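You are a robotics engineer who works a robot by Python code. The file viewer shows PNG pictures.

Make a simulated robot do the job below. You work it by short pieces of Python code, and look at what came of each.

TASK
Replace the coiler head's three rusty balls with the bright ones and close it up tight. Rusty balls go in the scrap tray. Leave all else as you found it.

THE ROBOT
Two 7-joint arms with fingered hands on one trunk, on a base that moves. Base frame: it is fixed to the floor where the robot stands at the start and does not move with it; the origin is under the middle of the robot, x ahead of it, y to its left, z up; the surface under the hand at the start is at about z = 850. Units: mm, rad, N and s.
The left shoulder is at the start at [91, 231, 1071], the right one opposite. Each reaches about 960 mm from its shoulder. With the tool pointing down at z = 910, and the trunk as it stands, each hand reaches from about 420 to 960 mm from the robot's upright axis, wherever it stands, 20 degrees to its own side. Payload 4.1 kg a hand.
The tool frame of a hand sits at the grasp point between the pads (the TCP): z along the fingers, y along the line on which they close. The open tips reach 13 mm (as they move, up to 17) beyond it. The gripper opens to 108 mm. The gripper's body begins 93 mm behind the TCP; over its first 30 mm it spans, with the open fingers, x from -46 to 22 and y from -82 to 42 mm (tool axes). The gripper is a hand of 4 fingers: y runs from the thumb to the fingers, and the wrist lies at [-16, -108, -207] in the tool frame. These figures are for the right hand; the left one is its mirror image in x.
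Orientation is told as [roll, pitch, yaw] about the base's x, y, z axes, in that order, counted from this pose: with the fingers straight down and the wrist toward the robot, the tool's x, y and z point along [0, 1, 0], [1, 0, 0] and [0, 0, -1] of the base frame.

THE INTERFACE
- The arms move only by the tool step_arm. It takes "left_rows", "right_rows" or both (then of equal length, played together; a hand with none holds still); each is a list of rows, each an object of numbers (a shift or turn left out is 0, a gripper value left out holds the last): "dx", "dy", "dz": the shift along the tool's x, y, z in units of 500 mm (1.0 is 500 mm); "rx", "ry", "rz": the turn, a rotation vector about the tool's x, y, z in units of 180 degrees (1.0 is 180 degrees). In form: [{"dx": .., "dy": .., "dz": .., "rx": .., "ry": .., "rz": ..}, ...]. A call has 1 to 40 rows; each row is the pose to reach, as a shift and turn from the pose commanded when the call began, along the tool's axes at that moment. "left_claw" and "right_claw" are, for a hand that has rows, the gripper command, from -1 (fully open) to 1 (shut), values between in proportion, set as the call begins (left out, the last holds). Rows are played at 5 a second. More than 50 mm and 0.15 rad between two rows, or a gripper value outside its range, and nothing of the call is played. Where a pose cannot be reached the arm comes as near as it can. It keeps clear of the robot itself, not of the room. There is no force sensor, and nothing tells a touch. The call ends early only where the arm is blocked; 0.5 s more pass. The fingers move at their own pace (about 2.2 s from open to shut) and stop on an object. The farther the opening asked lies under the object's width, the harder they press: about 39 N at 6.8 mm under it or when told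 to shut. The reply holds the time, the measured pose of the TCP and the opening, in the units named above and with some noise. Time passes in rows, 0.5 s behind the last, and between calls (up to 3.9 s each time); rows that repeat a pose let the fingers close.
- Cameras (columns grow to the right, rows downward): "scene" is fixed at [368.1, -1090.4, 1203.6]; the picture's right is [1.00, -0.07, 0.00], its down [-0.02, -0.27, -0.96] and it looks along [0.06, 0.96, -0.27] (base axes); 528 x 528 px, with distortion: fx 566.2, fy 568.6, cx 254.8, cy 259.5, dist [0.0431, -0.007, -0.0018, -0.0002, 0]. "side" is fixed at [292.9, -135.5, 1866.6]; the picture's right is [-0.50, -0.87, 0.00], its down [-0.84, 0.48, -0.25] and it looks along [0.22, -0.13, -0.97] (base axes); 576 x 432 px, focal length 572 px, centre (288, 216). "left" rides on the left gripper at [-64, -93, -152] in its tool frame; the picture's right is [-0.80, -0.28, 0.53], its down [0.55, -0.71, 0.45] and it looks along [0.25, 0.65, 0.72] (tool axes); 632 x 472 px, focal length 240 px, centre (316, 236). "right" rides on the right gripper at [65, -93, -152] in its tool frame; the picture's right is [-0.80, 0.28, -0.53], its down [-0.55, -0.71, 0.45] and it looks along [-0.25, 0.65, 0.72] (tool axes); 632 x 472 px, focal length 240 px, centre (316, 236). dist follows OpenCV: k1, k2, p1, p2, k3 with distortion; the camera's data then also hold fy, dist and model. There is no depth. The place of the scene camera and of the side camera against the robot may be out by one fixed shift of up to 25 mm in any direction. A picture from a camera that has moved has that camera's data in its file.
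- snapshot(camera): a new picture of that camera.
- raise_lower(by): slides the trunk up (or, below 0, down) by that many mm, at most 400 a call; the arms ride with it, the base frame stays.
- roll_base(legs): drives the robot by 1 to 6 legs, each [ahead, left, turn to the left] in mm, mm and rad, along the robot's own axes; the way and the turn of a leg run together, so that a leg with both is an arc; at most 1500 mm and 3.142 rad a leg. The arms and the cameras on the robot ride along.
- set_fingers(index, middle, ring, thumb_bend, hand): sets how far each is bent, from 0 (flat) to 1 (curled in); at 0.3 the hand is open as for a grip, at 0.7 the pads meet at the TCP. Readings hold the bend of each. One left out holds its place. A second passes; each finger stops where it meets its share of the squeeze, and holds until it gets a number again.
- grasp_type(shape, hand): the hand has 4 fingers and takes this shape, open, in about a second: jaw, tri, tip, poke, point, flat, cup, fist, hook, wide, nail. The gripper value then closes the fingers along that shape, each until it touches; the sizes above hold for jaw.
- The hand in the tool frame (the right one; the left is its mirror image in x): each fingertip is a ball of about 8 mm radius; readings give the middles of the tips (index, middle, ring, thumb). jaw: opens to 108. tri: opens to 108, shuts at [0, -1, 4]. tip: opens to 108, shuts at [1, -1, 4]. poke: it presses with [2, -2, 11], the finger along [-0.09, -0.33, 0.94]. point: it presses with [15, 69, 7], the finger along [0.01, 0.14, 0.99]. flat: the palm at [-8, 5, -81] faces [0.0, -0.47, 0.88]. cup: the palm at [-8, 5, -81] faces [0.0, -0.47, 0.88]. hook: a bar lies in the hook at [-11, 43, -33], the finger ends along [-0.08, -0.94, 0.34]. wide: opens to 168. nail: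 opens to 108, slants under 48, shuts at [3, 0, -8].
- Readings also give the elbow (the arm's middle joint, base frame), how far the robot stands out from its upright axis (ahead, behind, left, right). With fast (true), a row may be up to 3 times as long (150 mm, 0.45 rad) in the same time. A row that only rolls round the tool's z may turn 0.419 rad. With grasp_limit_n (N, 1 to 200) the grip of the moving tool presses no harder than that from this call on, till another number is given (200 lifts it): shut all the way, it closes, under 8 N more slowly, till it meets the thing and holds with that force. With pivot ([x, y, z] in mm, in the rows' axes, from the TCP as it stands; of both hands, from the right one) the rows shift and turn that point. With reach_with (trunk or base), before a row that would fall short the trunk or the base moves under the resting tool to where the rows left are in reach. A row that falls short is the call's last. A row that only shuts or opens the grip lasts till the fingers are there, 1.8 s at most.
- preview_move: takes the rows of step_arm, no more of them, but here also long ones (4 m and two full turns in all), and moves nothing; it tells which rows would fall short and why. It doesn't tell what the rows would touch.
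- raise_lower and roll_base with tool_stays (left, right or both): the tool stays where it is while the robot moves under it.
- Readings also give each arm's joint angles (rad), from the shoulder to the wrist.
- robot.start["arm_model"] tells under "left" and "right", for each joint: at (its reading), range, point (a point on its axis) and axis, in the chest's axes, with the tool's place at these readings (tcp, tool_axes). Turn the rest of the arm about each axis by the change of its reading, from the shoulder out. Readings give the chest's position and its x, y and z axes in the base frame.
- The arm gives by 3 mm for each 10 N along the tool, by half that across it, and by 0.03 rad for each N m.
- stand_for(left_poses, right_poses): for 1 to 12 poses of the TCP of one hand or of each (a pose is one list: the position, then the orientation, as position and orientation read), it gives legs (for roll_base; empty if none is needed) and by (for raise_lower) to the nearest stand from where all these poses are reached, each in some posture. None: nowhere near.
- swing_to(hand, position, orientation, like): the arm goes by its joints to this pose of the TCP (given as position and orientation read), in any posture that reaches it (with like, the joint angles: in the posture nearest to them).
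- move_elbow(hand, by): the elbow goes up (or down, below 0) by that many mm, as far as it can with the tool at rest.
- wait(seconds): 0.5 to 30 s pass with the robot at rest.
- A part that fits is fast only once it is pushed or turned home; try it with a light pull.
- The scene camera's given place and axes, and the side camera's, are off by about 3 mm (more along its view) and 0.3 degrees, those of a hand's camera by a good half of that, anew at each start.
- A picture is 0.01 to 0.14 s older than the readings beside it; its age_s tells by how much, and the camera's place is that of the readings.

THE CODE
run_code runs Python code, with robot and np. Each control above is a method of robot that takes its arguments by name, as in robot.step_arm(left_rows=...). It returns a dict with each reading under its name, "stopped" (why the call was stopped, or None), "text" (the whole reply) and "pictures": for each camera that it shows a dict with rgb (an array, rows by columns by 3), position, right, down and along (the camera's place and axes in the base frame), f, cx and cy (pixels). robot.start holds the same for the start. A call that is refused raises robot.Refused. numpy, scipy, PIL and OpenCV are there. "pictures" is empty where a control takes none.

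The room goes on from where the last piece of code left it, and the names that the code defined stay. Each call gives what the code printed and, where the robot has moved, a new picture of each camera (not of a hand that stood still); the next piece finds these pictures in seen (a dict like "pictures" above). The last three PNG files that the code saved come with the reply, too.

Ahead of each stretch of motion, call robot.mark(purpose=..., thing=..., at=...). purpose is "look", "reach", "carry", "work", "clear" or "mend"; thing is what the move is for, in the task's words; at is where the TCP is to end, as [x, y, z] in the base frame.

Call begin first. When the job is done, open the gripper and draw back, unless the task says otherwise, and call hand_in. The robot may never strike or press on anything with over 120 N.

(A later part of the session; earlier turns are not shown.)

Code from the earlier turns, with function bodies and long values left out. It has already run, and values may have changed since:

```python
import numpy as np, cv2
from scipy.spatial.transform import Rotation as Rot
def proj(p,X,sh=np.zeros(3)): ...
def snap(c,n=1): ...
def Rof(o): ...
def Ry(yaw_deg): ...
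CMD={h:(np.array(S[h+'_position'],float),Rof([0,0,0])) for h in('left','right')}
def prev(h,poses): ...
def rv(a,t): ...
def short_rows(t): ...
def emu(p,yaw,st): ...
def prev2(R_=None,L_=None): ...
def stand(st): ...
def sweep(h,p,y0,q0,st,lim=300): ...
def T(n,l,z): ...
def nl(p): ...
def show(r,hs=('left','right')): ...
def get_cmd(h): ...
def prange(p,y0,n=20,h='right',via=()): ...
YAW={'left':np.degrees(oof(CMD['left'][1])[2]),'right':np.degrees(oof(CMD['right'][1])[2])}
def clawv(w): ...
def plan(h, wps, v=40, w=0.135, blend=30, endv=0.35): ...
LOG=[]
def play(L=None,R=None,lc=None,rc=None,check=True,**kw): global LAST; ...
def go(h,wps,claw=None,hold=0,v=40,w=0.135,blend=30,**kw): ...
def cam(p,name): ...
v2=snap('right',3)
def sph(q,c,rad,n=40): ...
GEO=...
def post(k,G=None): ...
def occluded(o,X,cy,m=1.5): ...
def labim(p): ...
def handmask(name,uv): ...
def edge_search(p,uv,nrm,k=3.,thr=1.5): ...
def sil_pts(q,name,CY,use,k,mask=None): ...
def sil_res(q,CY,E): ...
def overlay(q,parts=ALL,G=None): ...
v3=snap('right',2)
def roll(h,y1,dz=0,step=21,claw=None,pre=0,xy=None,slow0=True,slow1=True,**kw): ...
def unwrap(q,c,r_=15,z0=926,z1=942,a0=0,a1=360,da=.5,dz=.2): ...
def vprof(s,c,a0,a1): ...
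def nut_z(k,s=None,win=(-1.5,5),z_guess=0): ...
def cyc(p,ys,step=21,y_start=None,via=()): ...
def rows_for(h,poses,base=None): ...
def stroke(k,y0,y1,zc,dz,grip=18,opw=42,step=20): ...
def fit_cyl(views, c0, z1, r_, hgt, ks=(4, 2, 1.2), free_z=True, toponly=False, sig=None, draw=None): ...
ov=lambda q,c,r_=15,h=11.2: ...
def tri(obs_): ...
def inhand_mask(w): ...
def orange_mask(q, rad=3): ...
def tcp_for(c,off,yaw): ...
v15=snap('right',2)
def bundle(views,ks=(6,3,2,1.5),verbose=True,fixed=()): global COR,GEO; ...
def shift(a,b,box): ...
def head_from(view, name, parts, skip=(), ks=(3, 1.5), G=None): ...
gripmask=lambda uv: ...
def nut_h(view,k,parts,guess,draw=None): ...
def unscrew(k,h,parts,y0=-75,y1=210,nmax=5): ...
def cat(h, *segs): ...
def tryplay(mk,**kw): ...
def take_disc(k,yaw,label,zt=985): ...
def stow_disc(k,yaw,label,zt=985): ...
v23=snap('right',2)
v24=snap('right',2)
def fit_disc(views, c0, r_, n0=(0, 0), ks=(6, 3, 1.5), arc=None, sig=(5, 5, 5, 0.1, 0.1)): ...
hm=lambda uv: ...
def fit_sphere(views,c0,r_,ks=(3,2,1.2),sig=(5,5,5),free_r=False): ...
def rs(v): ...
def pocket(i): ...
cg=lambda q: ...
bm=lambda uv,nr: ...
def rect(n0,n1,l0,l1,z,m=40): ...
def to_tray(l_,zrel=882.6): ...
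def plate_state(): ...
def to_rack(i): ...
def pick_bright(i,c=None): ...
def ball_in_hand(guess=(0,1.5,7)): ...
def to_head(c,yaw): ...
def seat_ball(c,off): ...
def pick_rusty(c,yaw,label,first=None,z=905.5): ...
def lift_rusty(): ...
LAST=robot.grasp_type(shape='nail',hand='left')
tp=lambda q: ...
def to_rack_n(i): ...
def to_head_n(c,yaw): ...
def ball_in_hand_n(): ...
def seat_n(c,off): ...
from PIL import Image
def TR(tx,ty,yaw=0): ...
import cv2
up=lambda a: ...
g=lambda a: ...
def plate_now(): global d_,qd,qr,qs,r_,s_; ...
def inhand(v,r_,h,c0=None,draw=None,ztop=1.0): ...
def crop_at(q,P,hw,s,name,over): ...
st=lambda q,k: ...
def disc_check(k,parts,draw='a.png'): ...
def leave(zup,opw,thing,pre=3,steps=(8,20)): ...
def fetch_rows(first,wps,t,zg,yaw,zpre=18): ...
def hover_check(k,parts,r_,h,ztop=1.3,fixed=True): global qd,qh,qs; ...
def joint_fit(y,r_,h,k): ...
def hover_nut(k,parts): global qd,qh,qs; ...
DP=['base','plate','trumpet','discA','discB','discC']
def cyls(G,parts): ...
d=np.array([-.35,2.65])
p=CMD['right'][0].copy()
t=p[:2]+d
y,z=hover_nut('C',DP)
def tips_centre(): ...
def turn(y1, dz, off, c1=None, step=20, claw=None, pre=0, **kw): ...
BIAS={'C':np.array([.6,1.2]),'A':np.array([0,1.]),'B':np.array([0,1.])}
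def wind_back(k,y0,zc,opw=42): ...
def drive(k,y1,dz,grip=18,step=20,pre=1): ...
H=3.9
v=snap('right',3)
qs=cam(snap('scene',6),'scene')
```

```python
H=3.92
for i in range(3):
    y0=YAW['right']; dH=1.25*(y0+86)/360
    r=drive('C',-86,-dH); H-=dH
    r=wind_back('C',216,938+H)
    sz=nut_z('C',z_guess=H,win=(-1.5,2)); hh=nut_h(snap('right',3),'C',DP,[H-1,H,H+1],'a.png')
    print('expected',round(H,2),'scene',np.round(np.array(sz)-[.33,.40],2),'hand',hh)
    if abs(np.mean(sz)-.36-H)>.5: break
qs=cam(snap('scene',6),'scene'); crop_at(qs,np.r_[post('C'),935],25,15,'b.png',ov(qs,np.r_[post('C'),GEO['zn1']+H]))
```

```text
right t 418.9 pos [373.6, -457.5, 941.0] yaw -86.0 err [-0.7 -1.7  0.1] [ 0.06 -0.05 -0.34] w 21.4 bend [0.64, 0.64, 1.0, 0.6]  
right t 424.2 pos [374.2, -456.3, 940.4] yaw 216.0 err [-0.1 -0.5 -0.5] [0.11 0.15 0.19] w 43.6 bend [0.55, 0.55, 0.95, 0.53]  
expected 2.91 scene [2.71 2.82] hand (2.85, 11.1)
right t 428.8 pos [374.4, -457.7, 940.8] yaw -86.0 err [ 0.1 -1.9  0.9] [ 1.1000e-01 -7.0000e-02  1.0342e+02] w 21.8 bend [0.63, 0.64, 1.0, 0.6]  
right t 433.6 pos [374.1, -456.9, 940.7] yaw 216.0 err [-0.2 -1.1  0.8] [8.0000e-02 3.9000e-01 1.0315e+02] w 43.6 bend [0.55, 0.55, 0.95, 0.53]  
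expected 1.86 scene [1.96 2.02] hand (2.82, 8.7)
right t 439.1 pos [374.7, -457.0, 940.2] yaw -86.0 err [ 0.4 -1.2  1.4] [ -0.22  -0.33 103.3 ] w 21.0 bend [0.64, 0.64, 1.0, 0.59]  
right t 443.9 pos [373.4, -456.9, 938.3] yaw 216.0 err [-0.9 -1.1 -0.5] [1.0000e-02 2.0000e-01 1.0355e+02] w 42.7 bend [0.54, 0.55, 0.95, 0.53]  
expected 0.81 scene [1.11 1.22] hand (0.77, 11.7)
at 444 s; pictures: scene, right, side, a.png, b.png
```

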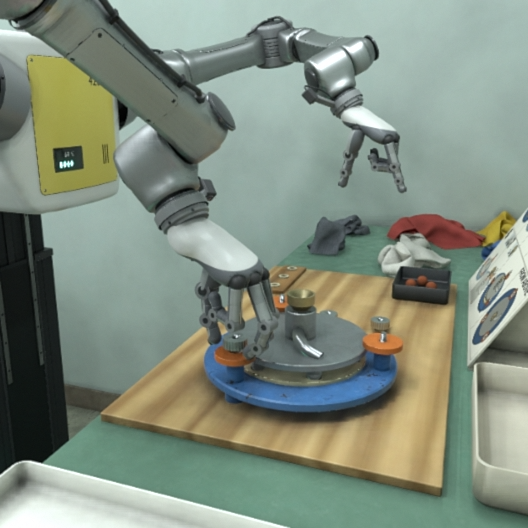

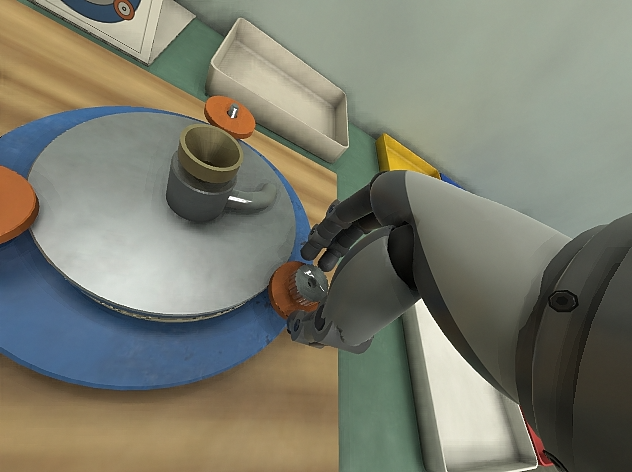

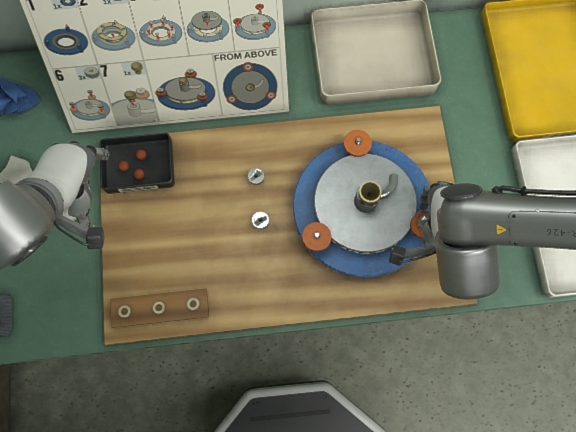

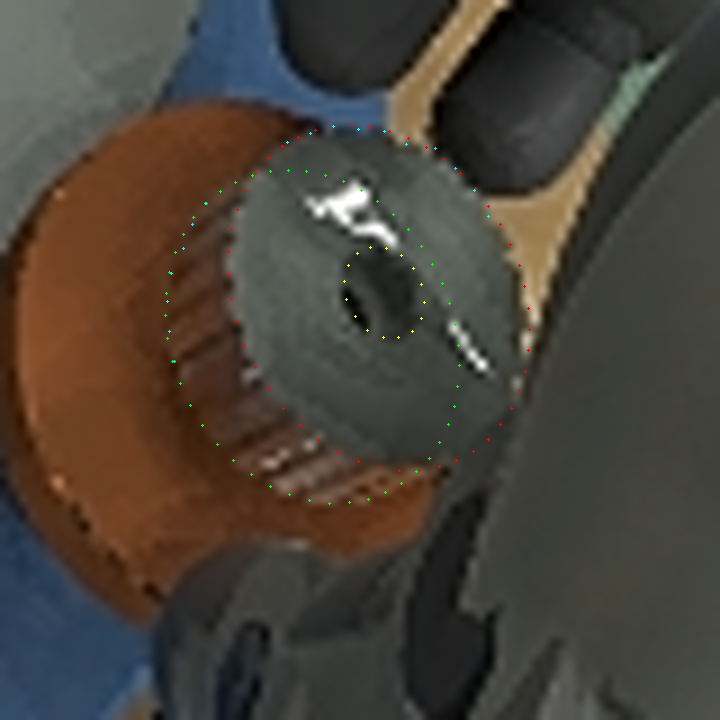

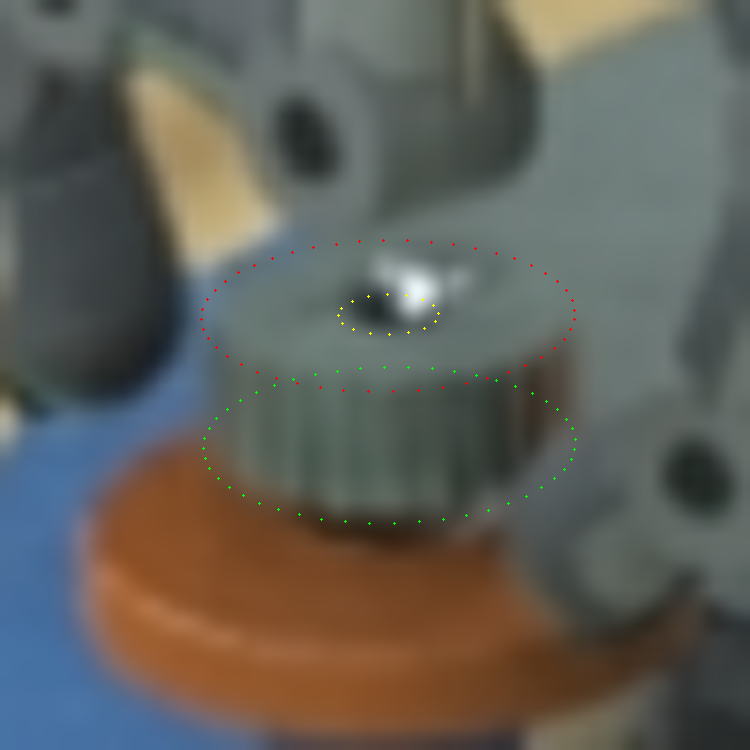

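```python
p,Rm,e=get_cmd('right'); yw=np.degrees(np.arctan2(Rm[1,1],Rm[0,1]))%360
print(p.round(2),yw,e,np.degrees(Rot.from_matrix(Rm@Ry(yw).T).as_rotvec()).round(2),CMD['right'][0])
print('reach' in LOG[-2][3]['text'], 'out of reach' in LOG[-2][3]['text'])
_play=play
def play(*a,**k):
    r=_play(*a,**k)
    if 'out of reach' in r['text']:
        raise RuntimeError([l for l in r['text'].split('\n') if 'out of reach' in l])
    return r
```

```text
[ 374.25 -456.5   938.9 ] 319.36209892610526 1.132436588382177 [ 0.  0. -0.] [ 374.28576929 -455.77733783  938.81236111]
False False
at 444 s; pictures: scene, side
```

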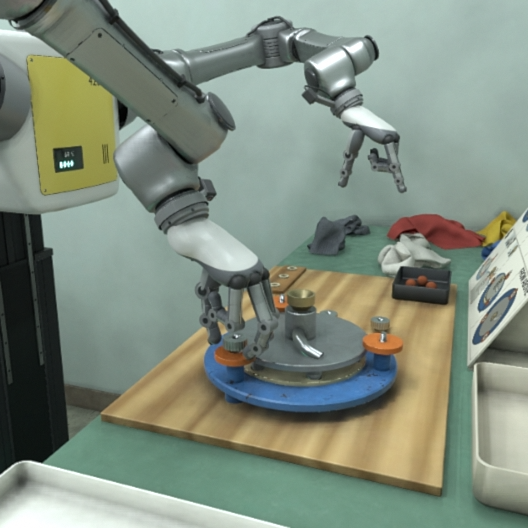

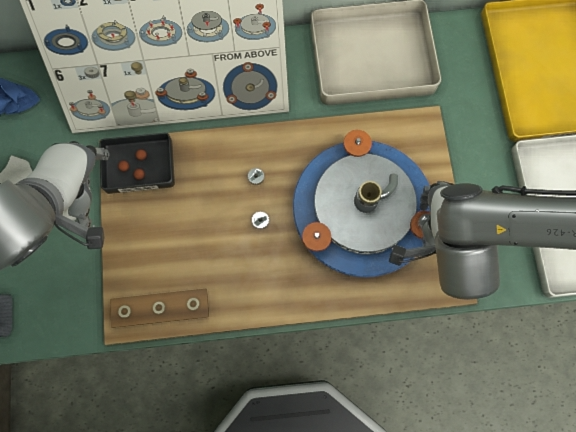

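```python
CMD['right']=(np.array([374.25,-456.3,938.9]),Ry(319.36)); YAW['right']=319.36
H=1.16; dH=1.25*(319.36-45)/360
r=drive('C',45,-dH); H-=dH
r=wind_back('C',205,938+H)
sz=nut_z('C',z_guess=H,win=(-1.5,2)); hh=nut_h(snap('right',3),'C',DP,[H-1,H,H+1],'a.png')
print('expected',round(H,2),'scene',np.round(np.array(sz)-[.33,.40],2),'hand',hh, r['right_joint angles'], r["right joints allow a turn about the tool's z of"])
for e in LOG:
    if e[0]=='right' and e[3]['t']<75: 
        er=Rot.from_matrix(Rof(e[3]['right_orientation'])@Ry(e[2]).T).as_rotvec()
        print(e[3]['t'],e[1].round(1),round(e[2]),np.degrees(er).round(2),e[3]['right_gripper_width'],e[3]['right_fingertips'])
```

```text
right t 448.9 pos [374.7, -457.4, 937.6] yaw 45.0 err [ 0.4 -1.1 -0.3] [ 0.36 -0.28 -0.08] w 18.8 bend [0.63, 0.64, 1.0, 0.6]  
right t 452.2 pos [374.5, -454.5, 938.8] yaw 205.0 err [0.2 1.3 0.6] [ 0.32  0.27 -0.04] w 43.5 bend [0.54, 0.54, 0.95, 0.54]  
expected 0.21 scene [0.16 0.22] hand (0.39, 13.4) [1.553, 0.916, -1.784, 1.571, -1.37, 1.752, 0.03] [3.142, -2.967]
11.4 [ 373.8 -455.9  975. ] -70 [0.2  0.13 0.21] 52.1 [[8.8, 36.0, 4.0], [-10.8, 34.1, 4.6], [-27.4, -7.4, -59.0], [-3.1, -33.8, 3.1]]
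12.5 [ 373.4 -458.1  937.3] -60 [-0.11  0.2  -0.22] 52.1 [[8.8, 36.0, 4.0], [-10.8, 34.1, 4.6], [-27.4, -7.4, -59.0], [-3.1, -33.8, 3.1]]
14.2 [ 373.4 -458.1  937.3] -60 [-0.11  0.2  -0.22] 22.9 [[11.1, 16.3, 3.8], [-10.0, 15.0, 3.5], [-26.9, -7.1, -61.2], [-0.8, -20.4, 2.1]]
15.9 [ 373.4 -458.1  938. ] -25 [ 0.1  -0.05  0.13] 13.4 [[16.6, 9.0, 2.5], [-8.5, 15.8, 4.0], [-27.1, -4.7, -71.2], [-0.8, -19.9, 2.1]]
18.6 [ 373.4 -457.3  938.8] 150 [ 0.09  0.28 -0.11] 20.1 [[9.4, 16.1, 3.5], [-7.5, 16.9, 3.4], [-27.1, -4.7, -71.2], [-0.8, -19.9, 2.1]]
22.9 [ 373.6 -456.6  939.3] -70 [ 0.3  -0.32  0.16] 43.4 [[9.2, 28.9, 3.5], [-10.0, 29.2, 3.6], [-26.3, -8.4, -59.5], [-2.2, -29.9, 3.3]]
27.7 [ 373.6 -456.6  941.7] 200 [0.04 0.38 0.03] 20.2 [[9.7, 16.5, 3.8], [-9.9, 17.1, 3.7], [-27.5, -4.2, -70.8], [-0.6, -20.3, 2.8]]
32.5 [ 373.6 -456.6  940.2] -70 [ 0.13 -0.2   0.04] 43.8 [[8.5, 28.4, 3.9], [-9.5, 29.6, 4.7], [-27.4, -8.7, -60.6], [-2.5, -29.2, 3.2]]
37.5 [ 373.6 -456.6  943. ] 200 [-0.04  0.29  0.14] 22.7 [[9.0, 17.2, 4.6], [-10.7, 18.4, 3.8], [-27.0, -4.0, -71.7], [-0.8, -20.4, 2.4]]
42.5 [ 373.6 -456.6  941.1] -70 [ 0.06 -0.16  0.1 ] 43.9 [[9.1, 28.6, 3.6], [-10.1, 29.3, 4.3], [-26.8, -8.7, -60.6], [-2.0, -29.9, 2.8]]
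47.2 [ 373.6 -456.6  943.9] 200 [ 0.15 -0.07 -0.08] 20.6 [[9.7, 17.0, 3.8], [-10.5, 18.5, 4.1], [-26.3, -5.1, -71.2], [-1.0, -20.4, 3.3]]
52.2 [ 373.6 -456.6  941.9] -70 [ 0.07 -0.03  0.16] 43.4 [[8.7, 29.8, 4.1], [-10.3, 29.4, 4.2], [-26.5, -6.9, -60.1], [-2.5, -30.7, 3.0]]
57.6 [ 373.6 -456.6  944.7] 200 [ 0.25  0.15 -0.03] 19.4 [[10.2, 16.5, 5.1], [-10.1, 15.8, 3.7], [-26.5, -5.2, -70.7], [-1.1, -19.9, 3.8]]
62.9 [ 373.6 -456.6  942.7] -70 [ 0.15 -0.25  0.04] 43.7 [[9.4, 29.7, 4.6], [-8.7, 28.9, 4.3], [-26.9, -7.7, -59.6], [-2.1, -29.2, 2.9]]
68.0 [ 373.6 -456.6  945.5] 200 [ 0.13 -0.01  0.2 ] 21.4 [[10.2, 16.3, 5.0], [-10.0, 17.2, 3.7], [-26.5, -4.2, -71.2], [-1.0, -19.9, 2.8]]
69.3 [ 373.6 -456.6  969.5] 200 [-0.07  0.03  0.09] 21.3 [[9.8, 16.0, 3.8], [-9.1, 17.0, 5.0], [-26.5, -4.2, -71.2], [-0.4, -21.3, 2.2]]
73.4 [ 454.7 -183.2  895. ] 110 [-0.06  0.16  0.29] 21.9 [[9.8, 16.0, 3.8], [-9.1, 17.0, 5.0], [-26.5, -4.2, -71.2], [-0.4, -21.3, 2.2]]
74.7 [ 454.7 -183.2  874.8] 110 [-0.06  0.16  0.29] 23.5 [[9.8, 16.0, 3.8], [-9.1, 17.0, 5.0], [-26.5, -4.2, -71.2], [-1.0, -19.8, 2.3]]
at 452 s; pictures: scene, right, side, a.png
```

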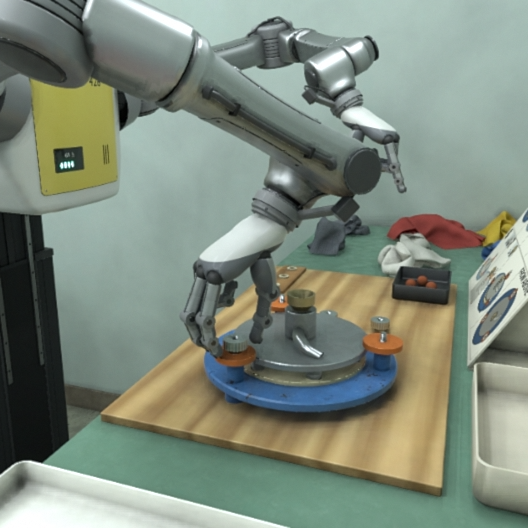

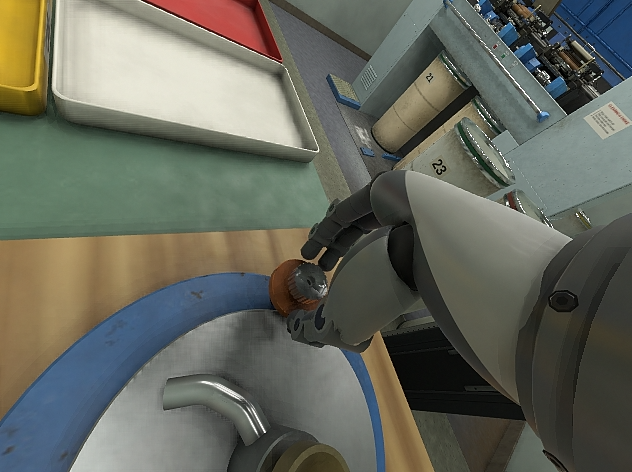

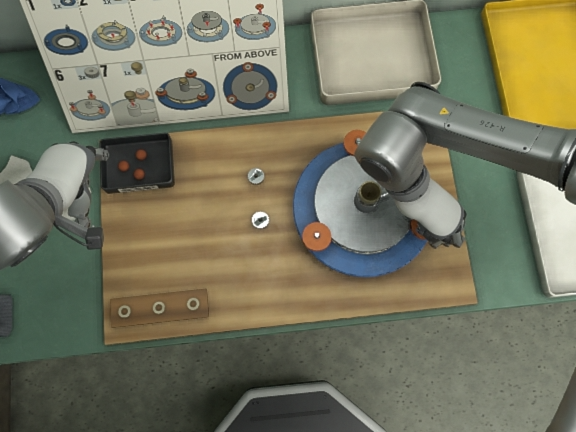

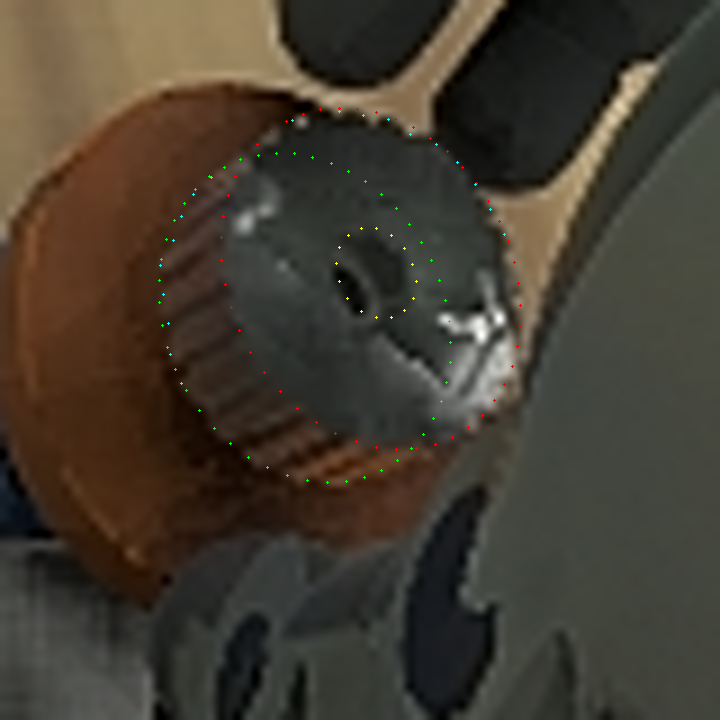

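```python
def topview(v,k,h=0,R=20,s=14,tool=False):
    q=head_from(v,'right',DP)[1]; c=post(k); n=int(2*R*s)
    u=(np.arange(n)-n/2)/s; X,Y=np.meshgrid(u,u)
    P=np.c_[c[0]-Y.ravel(),c[1]-X.ravel(),np.full(n*n,GEO['zn1']+h)]
    uv=proj(q,P).reshape(n,n,2).astype(np.float32)
    return cv2.remap(q['rgb'],uv[...,0],uv[...,1],cv2.INTER_CUBIC)
vA=snap('right',3); sA=snap('scene',8)
r=drive('C',105,-.2,grip=28,step=13,pre=2)
print(r['right_fingertips'],tips_centre())
vB=snap('right',3); sB=snap('scene',8)
print(nut_h(vB,'C',DP,[-1,0,1],'a.png'),np.round(np.array(nut_z('C',sB,win=(-1.5,2)))-[.33,.4],2))
Image.fromarray(np.hstack([topview(vA,'C',.2),topview(vB,'C')])).save('b.png')
```

```text
right t 456.2 pos [374.9, -456.8, 938.6] yaw 105.0 err [ 0.6 -1.   0.6] [-0.28  0.16 -0.09] w 19.0 bend [0.63, 0.64, 1.0, 0.61]  
[[10.4, 18.1, 4.3], [-10.1, 15.9, 4.0], [-27.6, -3.9, -70.3], [-0.7, -19.2, 2.9]] [1.9404962  0.31583089]
(0.02, 10.7) [0.01 1.57]
at 456 s; pictures: scene, right, side, a.png, b.png
```

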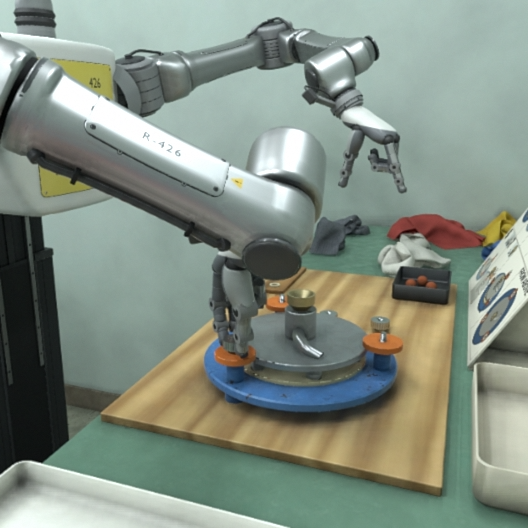

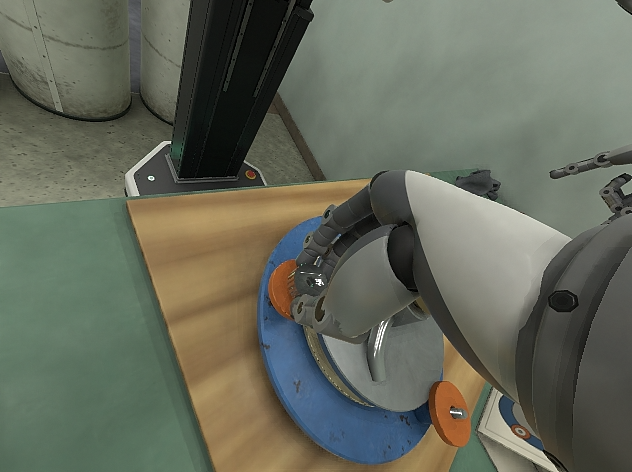

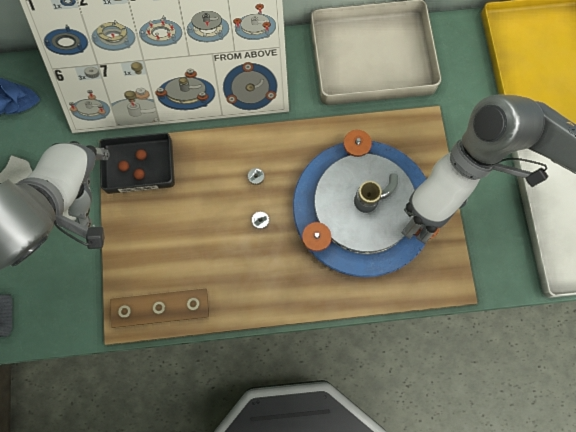

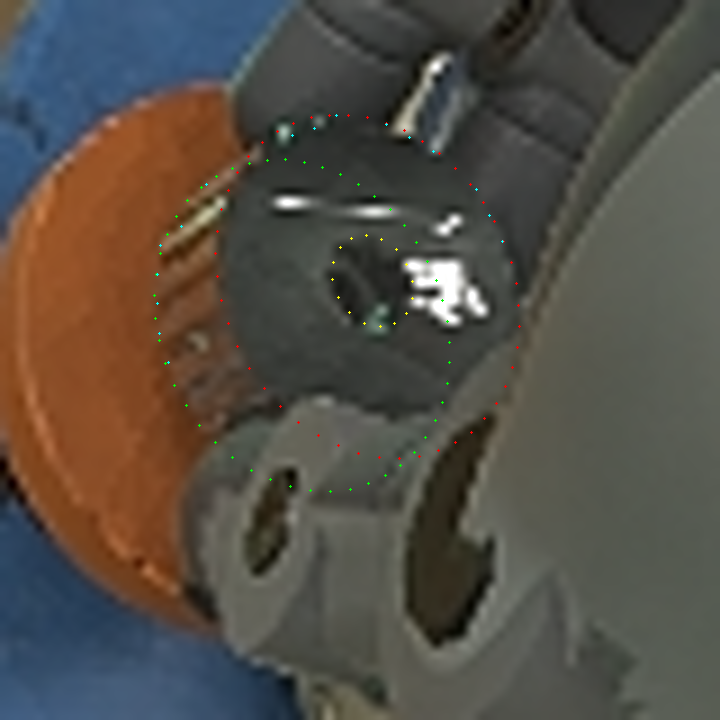

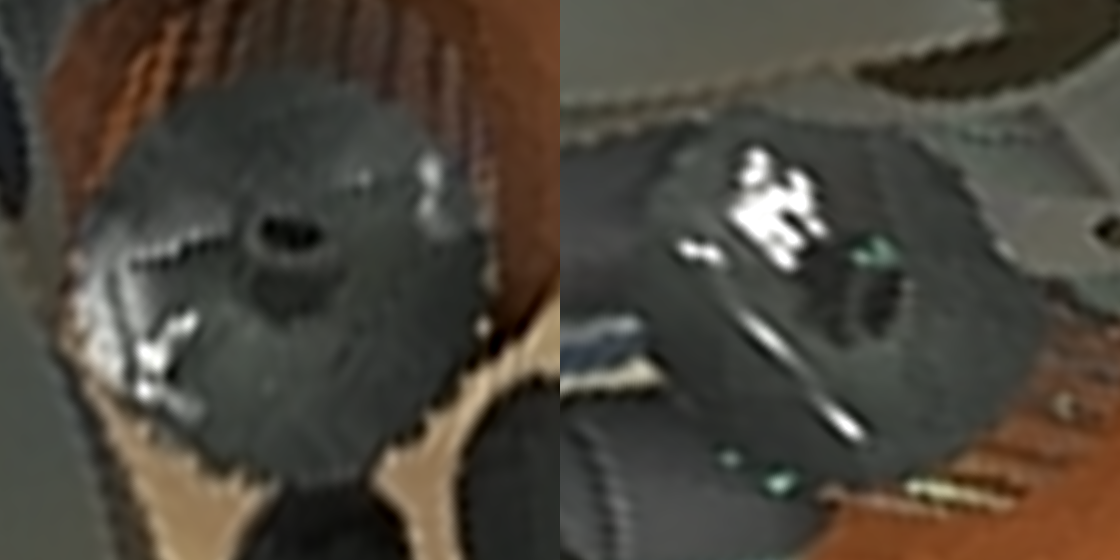

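```python
r=roll('right',60,dz=-.1,step=11)
print(r['right_fingertips'],tips_centre())
vC=snap('right',3); sC=snap('scene',8)
print(nut_h(vC,'C',DP,[-1,0,1]),np.round(np.array(nut_z('C',sC,win=(-1.5,2)))-[.33,.4],2))
cr=lambda v:cv2.resize(np.clip((v['rgb'][255:315,280:335].astype(float)/255)**.6*330-40,0,255).astype(np.uint8),None,fx=11,fy=11,interpolation=cv2.INTER_CUBIC)
Image.fromarray(np.hstack([cr(vB),cr(vC)])).save('a.png')
Image.fromarray(np.hstack([topview(vB,'C'),topview(vC,'C')])).save('b.png')
print([robot.snapshot(camera='side').get('right_orientation') for i in range(6)])
```

```text
right t 457.9 pos [375.5, -458.5, 937.9] yaw 60.0 err [ 1.2 -2.7 -0. ] [-0.01  0.21  0.39] w 19.0 bend [0.63, 0.64, 1.0, 0.61]  
[[10.3, 16.8, 3.4], [-10.1, 15.9, 4.0], [-27.6, -3.9, -70.3], [-0.7, -19.2, 2.9]] [0.82062112 0.01592133]
(-0.13, 11.2) [-0.29 -1.88]
[None, None, None, None, None, None]
at 458 s; pictures: scene, right, side, a.png, b.png
```

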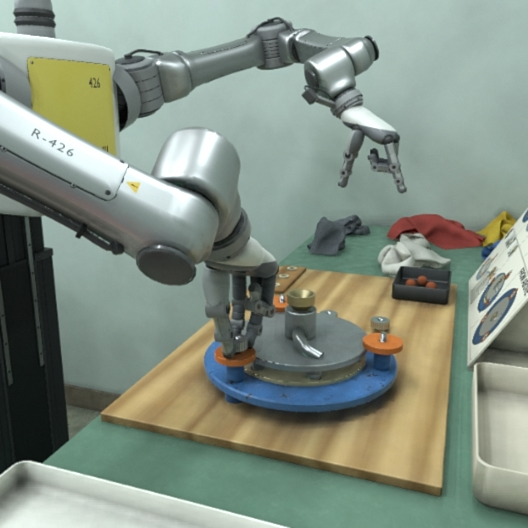

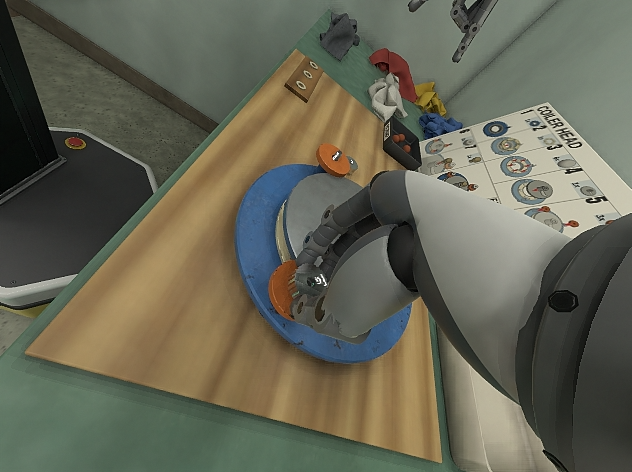

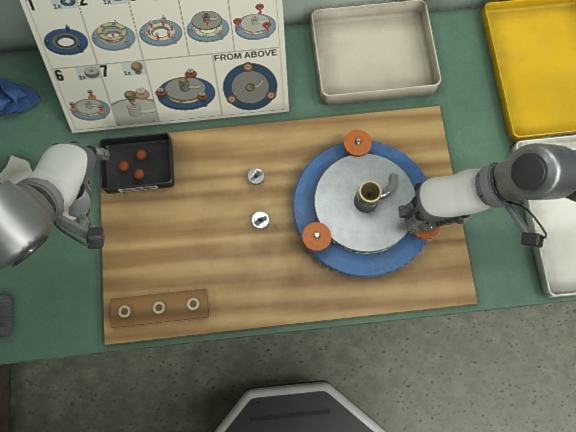

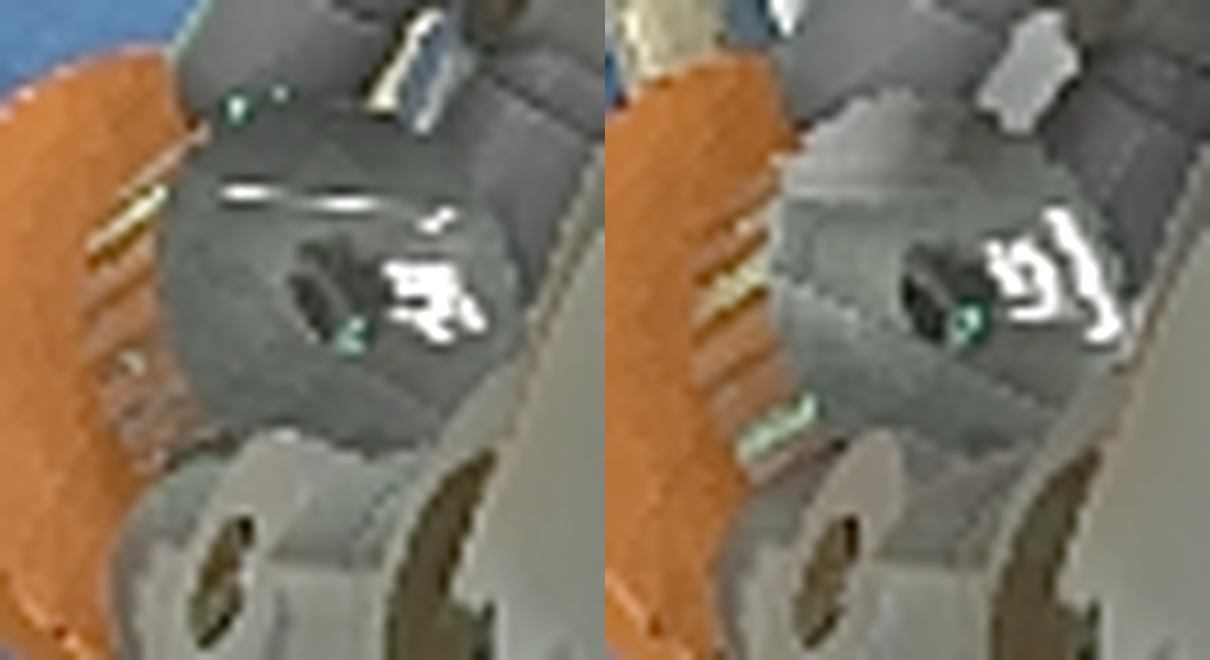

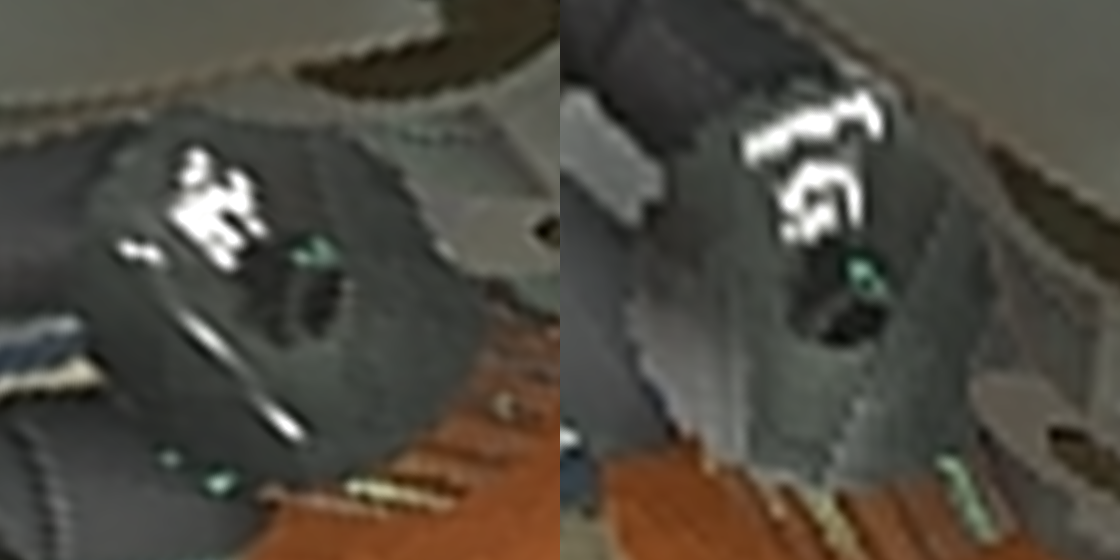

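```python
r=wind_back('C',160,938)
vA=snap('right',4); sA=snap('scene',8)
print(nut_h(vA,'C',DP,[-1,0,1]),np.round(np.array(nut_z('C',sA,win=(-1.5,2)))-[.33,.4],2))
r=drive('C',70,-.2,grip=28,step=13,pre=2)
print(r['right_fingertips'],tips_centre())
vB=snap('right',4); sB=snap('scene',8)
print(nut_h(vB,'C',DP,[-1,0,1]),np.round(np.array(nut_z('C',sB,win=(-1.5,2)))-[.33,.4],2))
Image.fromarray(np.hstack([cr(vA),cr(vB)])).save('a.png')
Image.fromarray(np.clip((np.hstack([topview(vC,'C',s=11),topview(vA,'C',s=11),topview(vB,'C',s=11)])/255.)**.6*330-40,0,255).astype(np.uint8)).save('b.png')
```

```text
right t 461.0 pos [374.7, -455.1, 939.0] yaw 160.0 err [0.4 0.7 1. ] [-0.13 -0.2  -0.09] w 42.6 bend [0.55, 0.54, 0.95, 0.55]  
(-0.02, 10.6) [-0.04 -0.48]
right t 464.7 pos [372.4, -457.4, 937.4] yaw 70.0 err [-1.9 -1.6 -0.4] [-0.07 -0.03  0.36] w 19.7 bend [0.64, 0.62, 1.0, 0.61]  
[[10.0, 17.1, 4.0], [-8.8, 18.6, 4.2], [-26.9, -4.9, -71.5], [-0.8, -18.4, 2.7]] [-0.74629169  0.97647747]
(-0.34, 10.7) [-0.39  1.02]
at 465 s; pictures: scene, right, side, a.png, b.png
```

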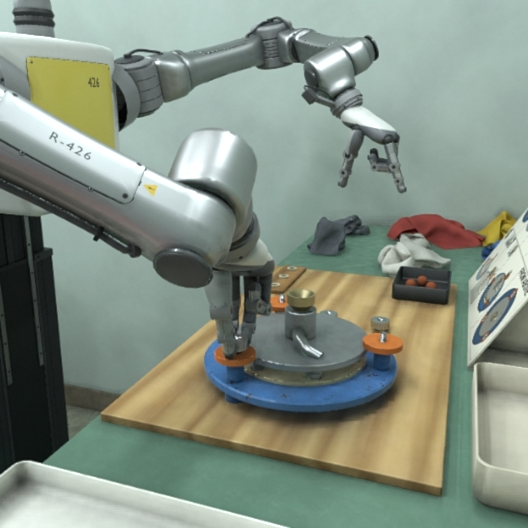

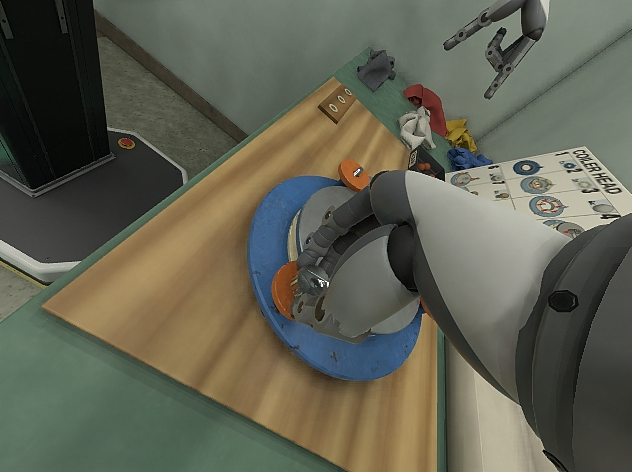

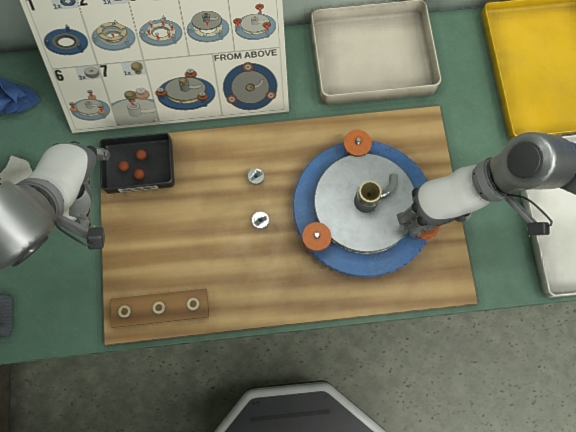

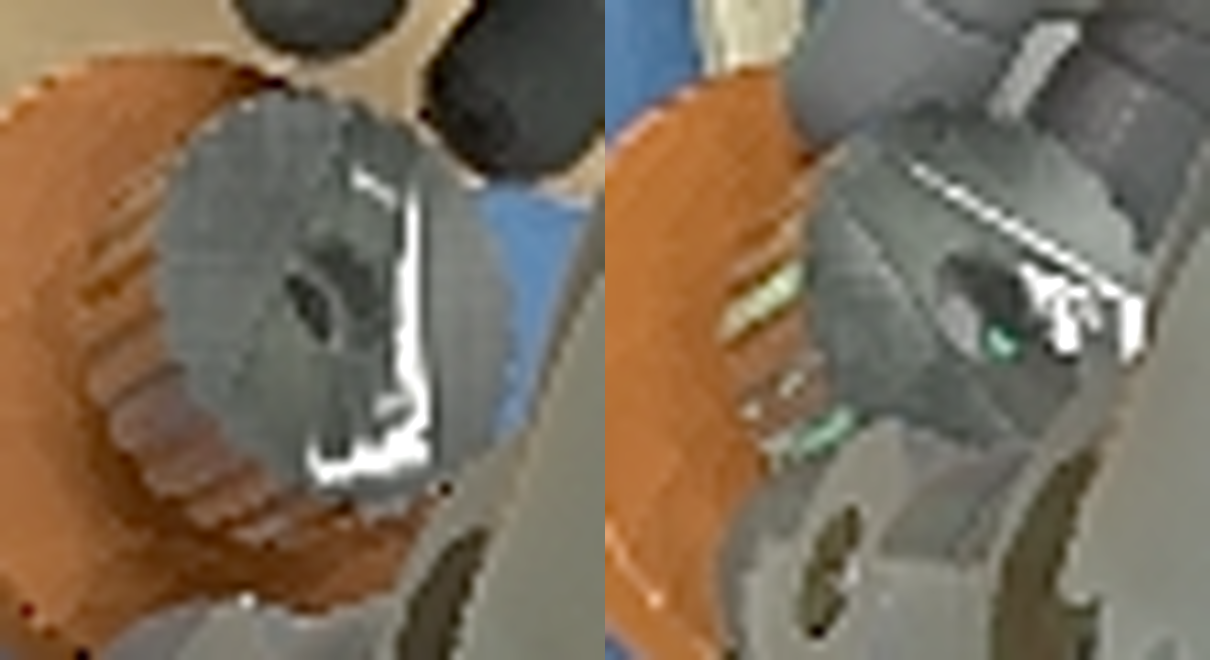

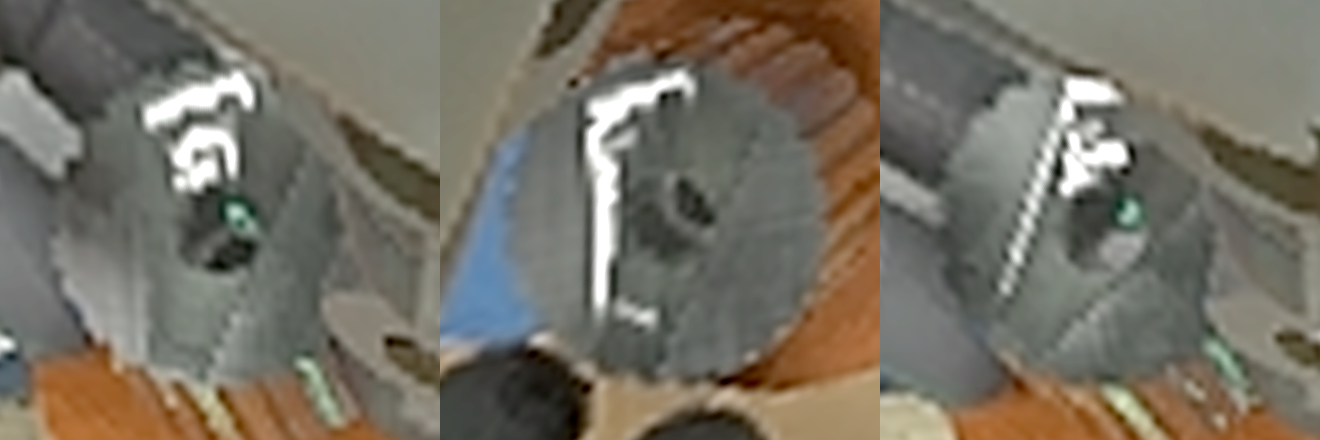

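```python
def topv(v,k,parts,h=0,R=20,s=11):
    q=head_from(v,'right',parts)[1]; c=post(k); n=int(2*R*s)
    u=(np.arange(n)-n/2)/s; X,Y=np.meshgrid(u,u)
    P=np.c_[c[0]-Y.ravel(),c[1]-X.ravel(),np.full(n*n,GEO['zn1']+h)]
    uv=proj(q,P).reshape(n,n,2).astype(np.float32)
    return np.clip((cv2.remap(q['rgb'],uv[...,0],uv[...,1],cv2.INTER_CUBIC)/255.)**.6*330-40,0,255).astype(np.uint8)
B3=['base','plate','trumpet']
Image.fromarray(np.vstack([np.hstack([topv(v2,'C',B3),topv(v3,'C',B3),topv(vB,'C',B3)]),np.hstack([topv(v15,'A',B3),topv(v23,'B',B3),topv(v24,'B',B3)])])).save('a.png')
```

```text
at 465 s; pictures: a.png
```

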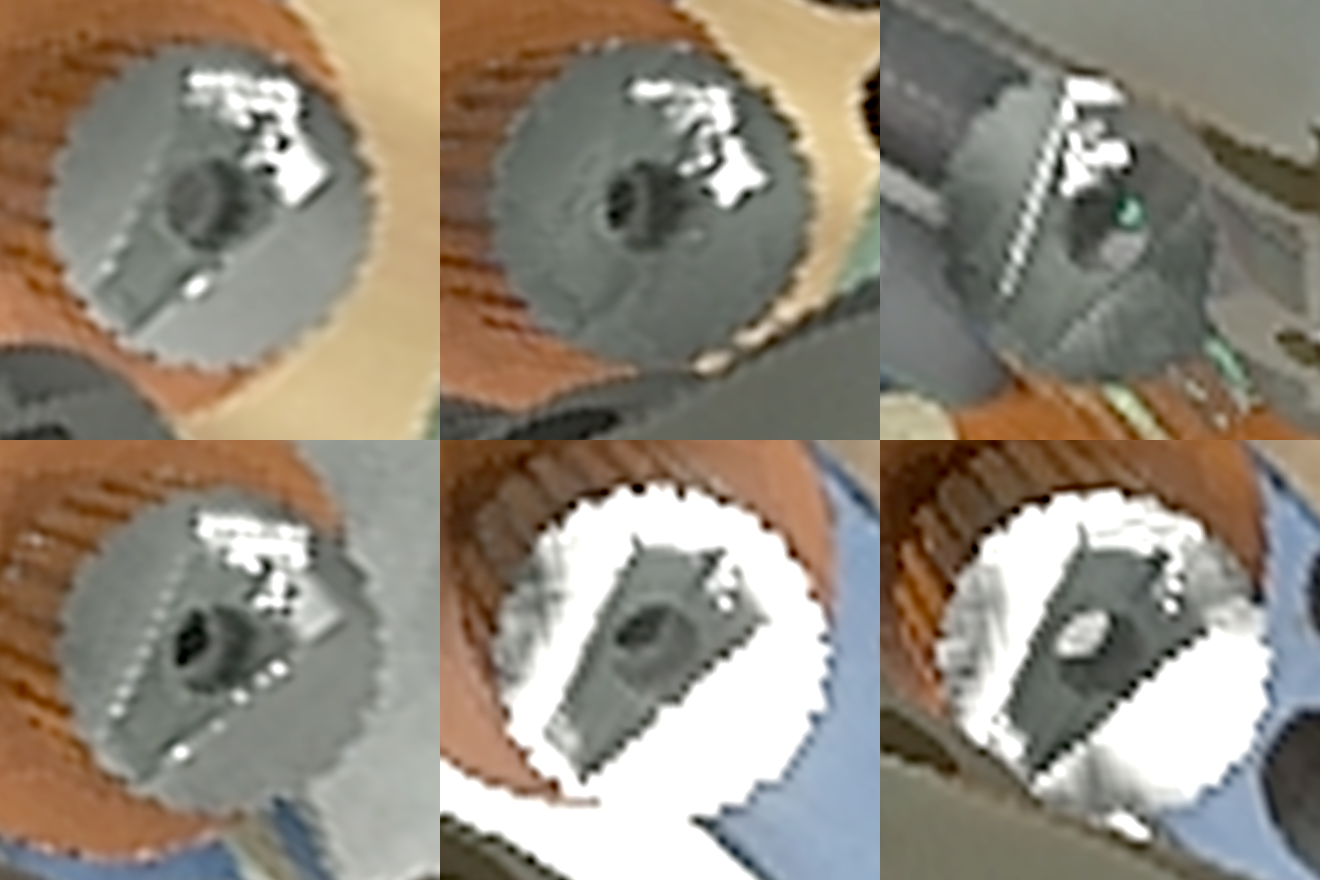

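```python
r=roll('right',42,dz=0,step=7,claw=1.0,pre=1,grasp_limit_n=40)
print(r['right_fingertips'],tips_centre())
vC=snap('right',4); sC=snap('scene',8)
print(nut_h(vC,'C',DP,[-1,0,1]),np.round(np.array(nut_z('C',sC,win=(-1.5,2)))-[.33,.4],2))
Image.fromarray(np.hstack([topv(v2,'C',B3),topv(vB,'C',B3),topv(vC,'C',B3)])).save('a.png')
```

```text
right t 466.6 pos [376.7, -459.9, 937.7] yaw 42.0 err [ 2.4 -4.1 -0.1] [-0.09 -0.24 -0.  ] w 16.8 bend [0.62, 0.66, 1.0, 0.61]  
[[10.1, 19.6, 3.6], [-7.1, 14.0, 3.0], [-26.9, -4.9, -71.5], [-0.5, -17.6, 3.4]] [6.83277288 0.42076902]
(-0.09, 14.0) [-0.09 -0.53]
at 467 s; pictures: scene, right, side, a.png
```

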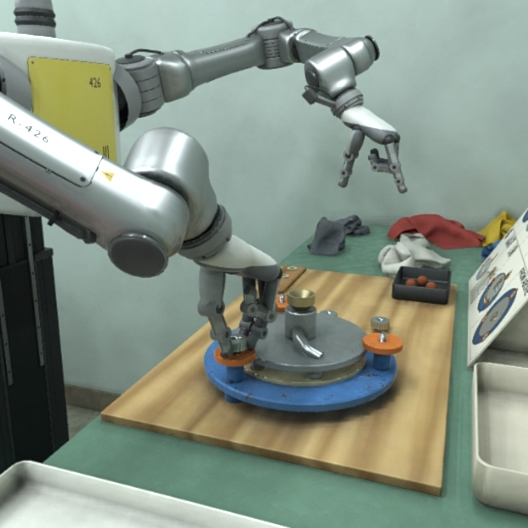

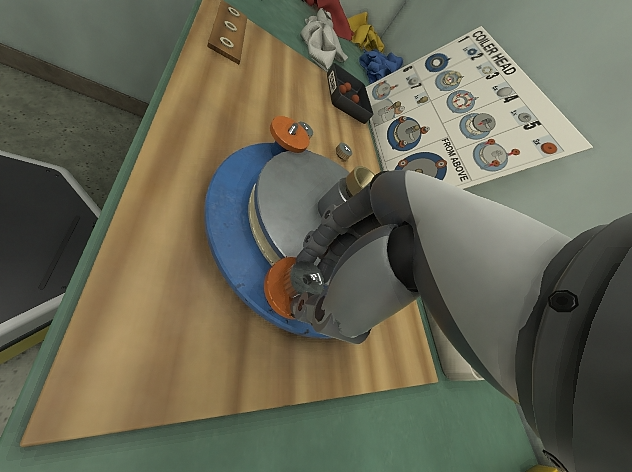

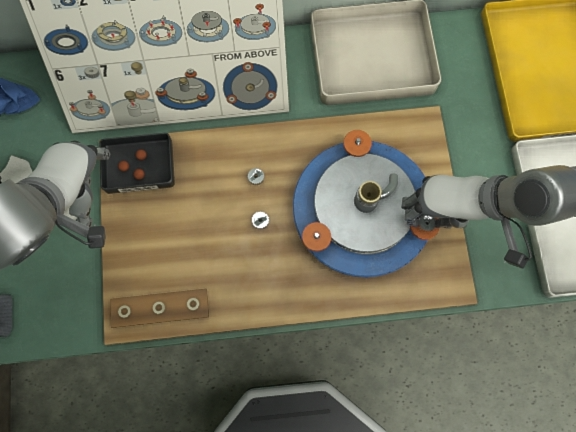

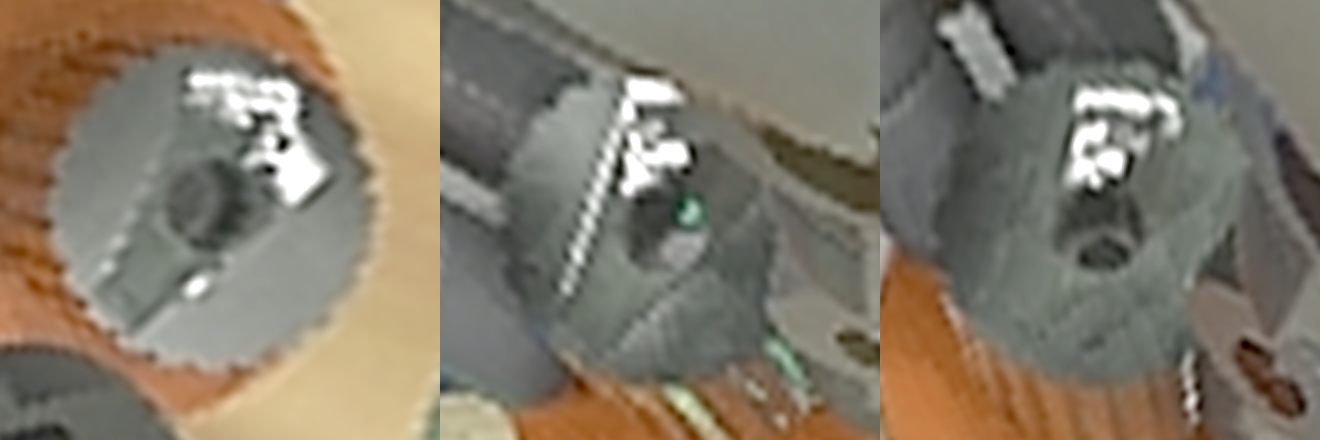

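```python
def topc(v,k,parts=B3,h=0,R=17,s=16,lo=10,hi=80):
    q=head_from(v,'right',parts)[1]; c=post(k); n=int(2*R*s)
    u=(np.arange(n)-n/2)/s; X,Y=np.meshgrid(u,u)
    P=np.c_[c[0]-Y.ravel(),c[1]-X.ravel(),np.full(n*n,GEO['zn1']+h)]
    uv=proj(q,P).reshape(n,n,2).astype(np.float32)
    g=cv2.remap(q['rgb'].astype(np.float32).mean(2),uv[...,0],uv[...,1],cv2.INTER_CUBIC)
    a,b=np.percentile(g[np.hypot(X,Y)<12],[lo,hi]); m=(b-a)*.35
    im=np.dstack([np.clip((g-a+m)/(b-a+2*m),0,1)*255]*3).astype(np.uint8)
    # the two long marks as they lay at the start
    for (x0,y0),(x1,y1) in [((185,100),(95,290)),((300,205),(135,330))]:
        for t in np.linspace(-.25,1.25,16):
            cv2.circle(im,(int(n/2+(x0+(x1-x0)*t-211)/11*s),int(n/2+(y0+(y1-y0)*t-206)/11*s)),2,(255,0,0),-1)
    return im
vC=snap('right',12)
Image.fromarray(np.hstack([topc(v2,'C'),topc(vC,'C')])).save('a.png')
```

```text
at 467 s; pictures: a.png
```

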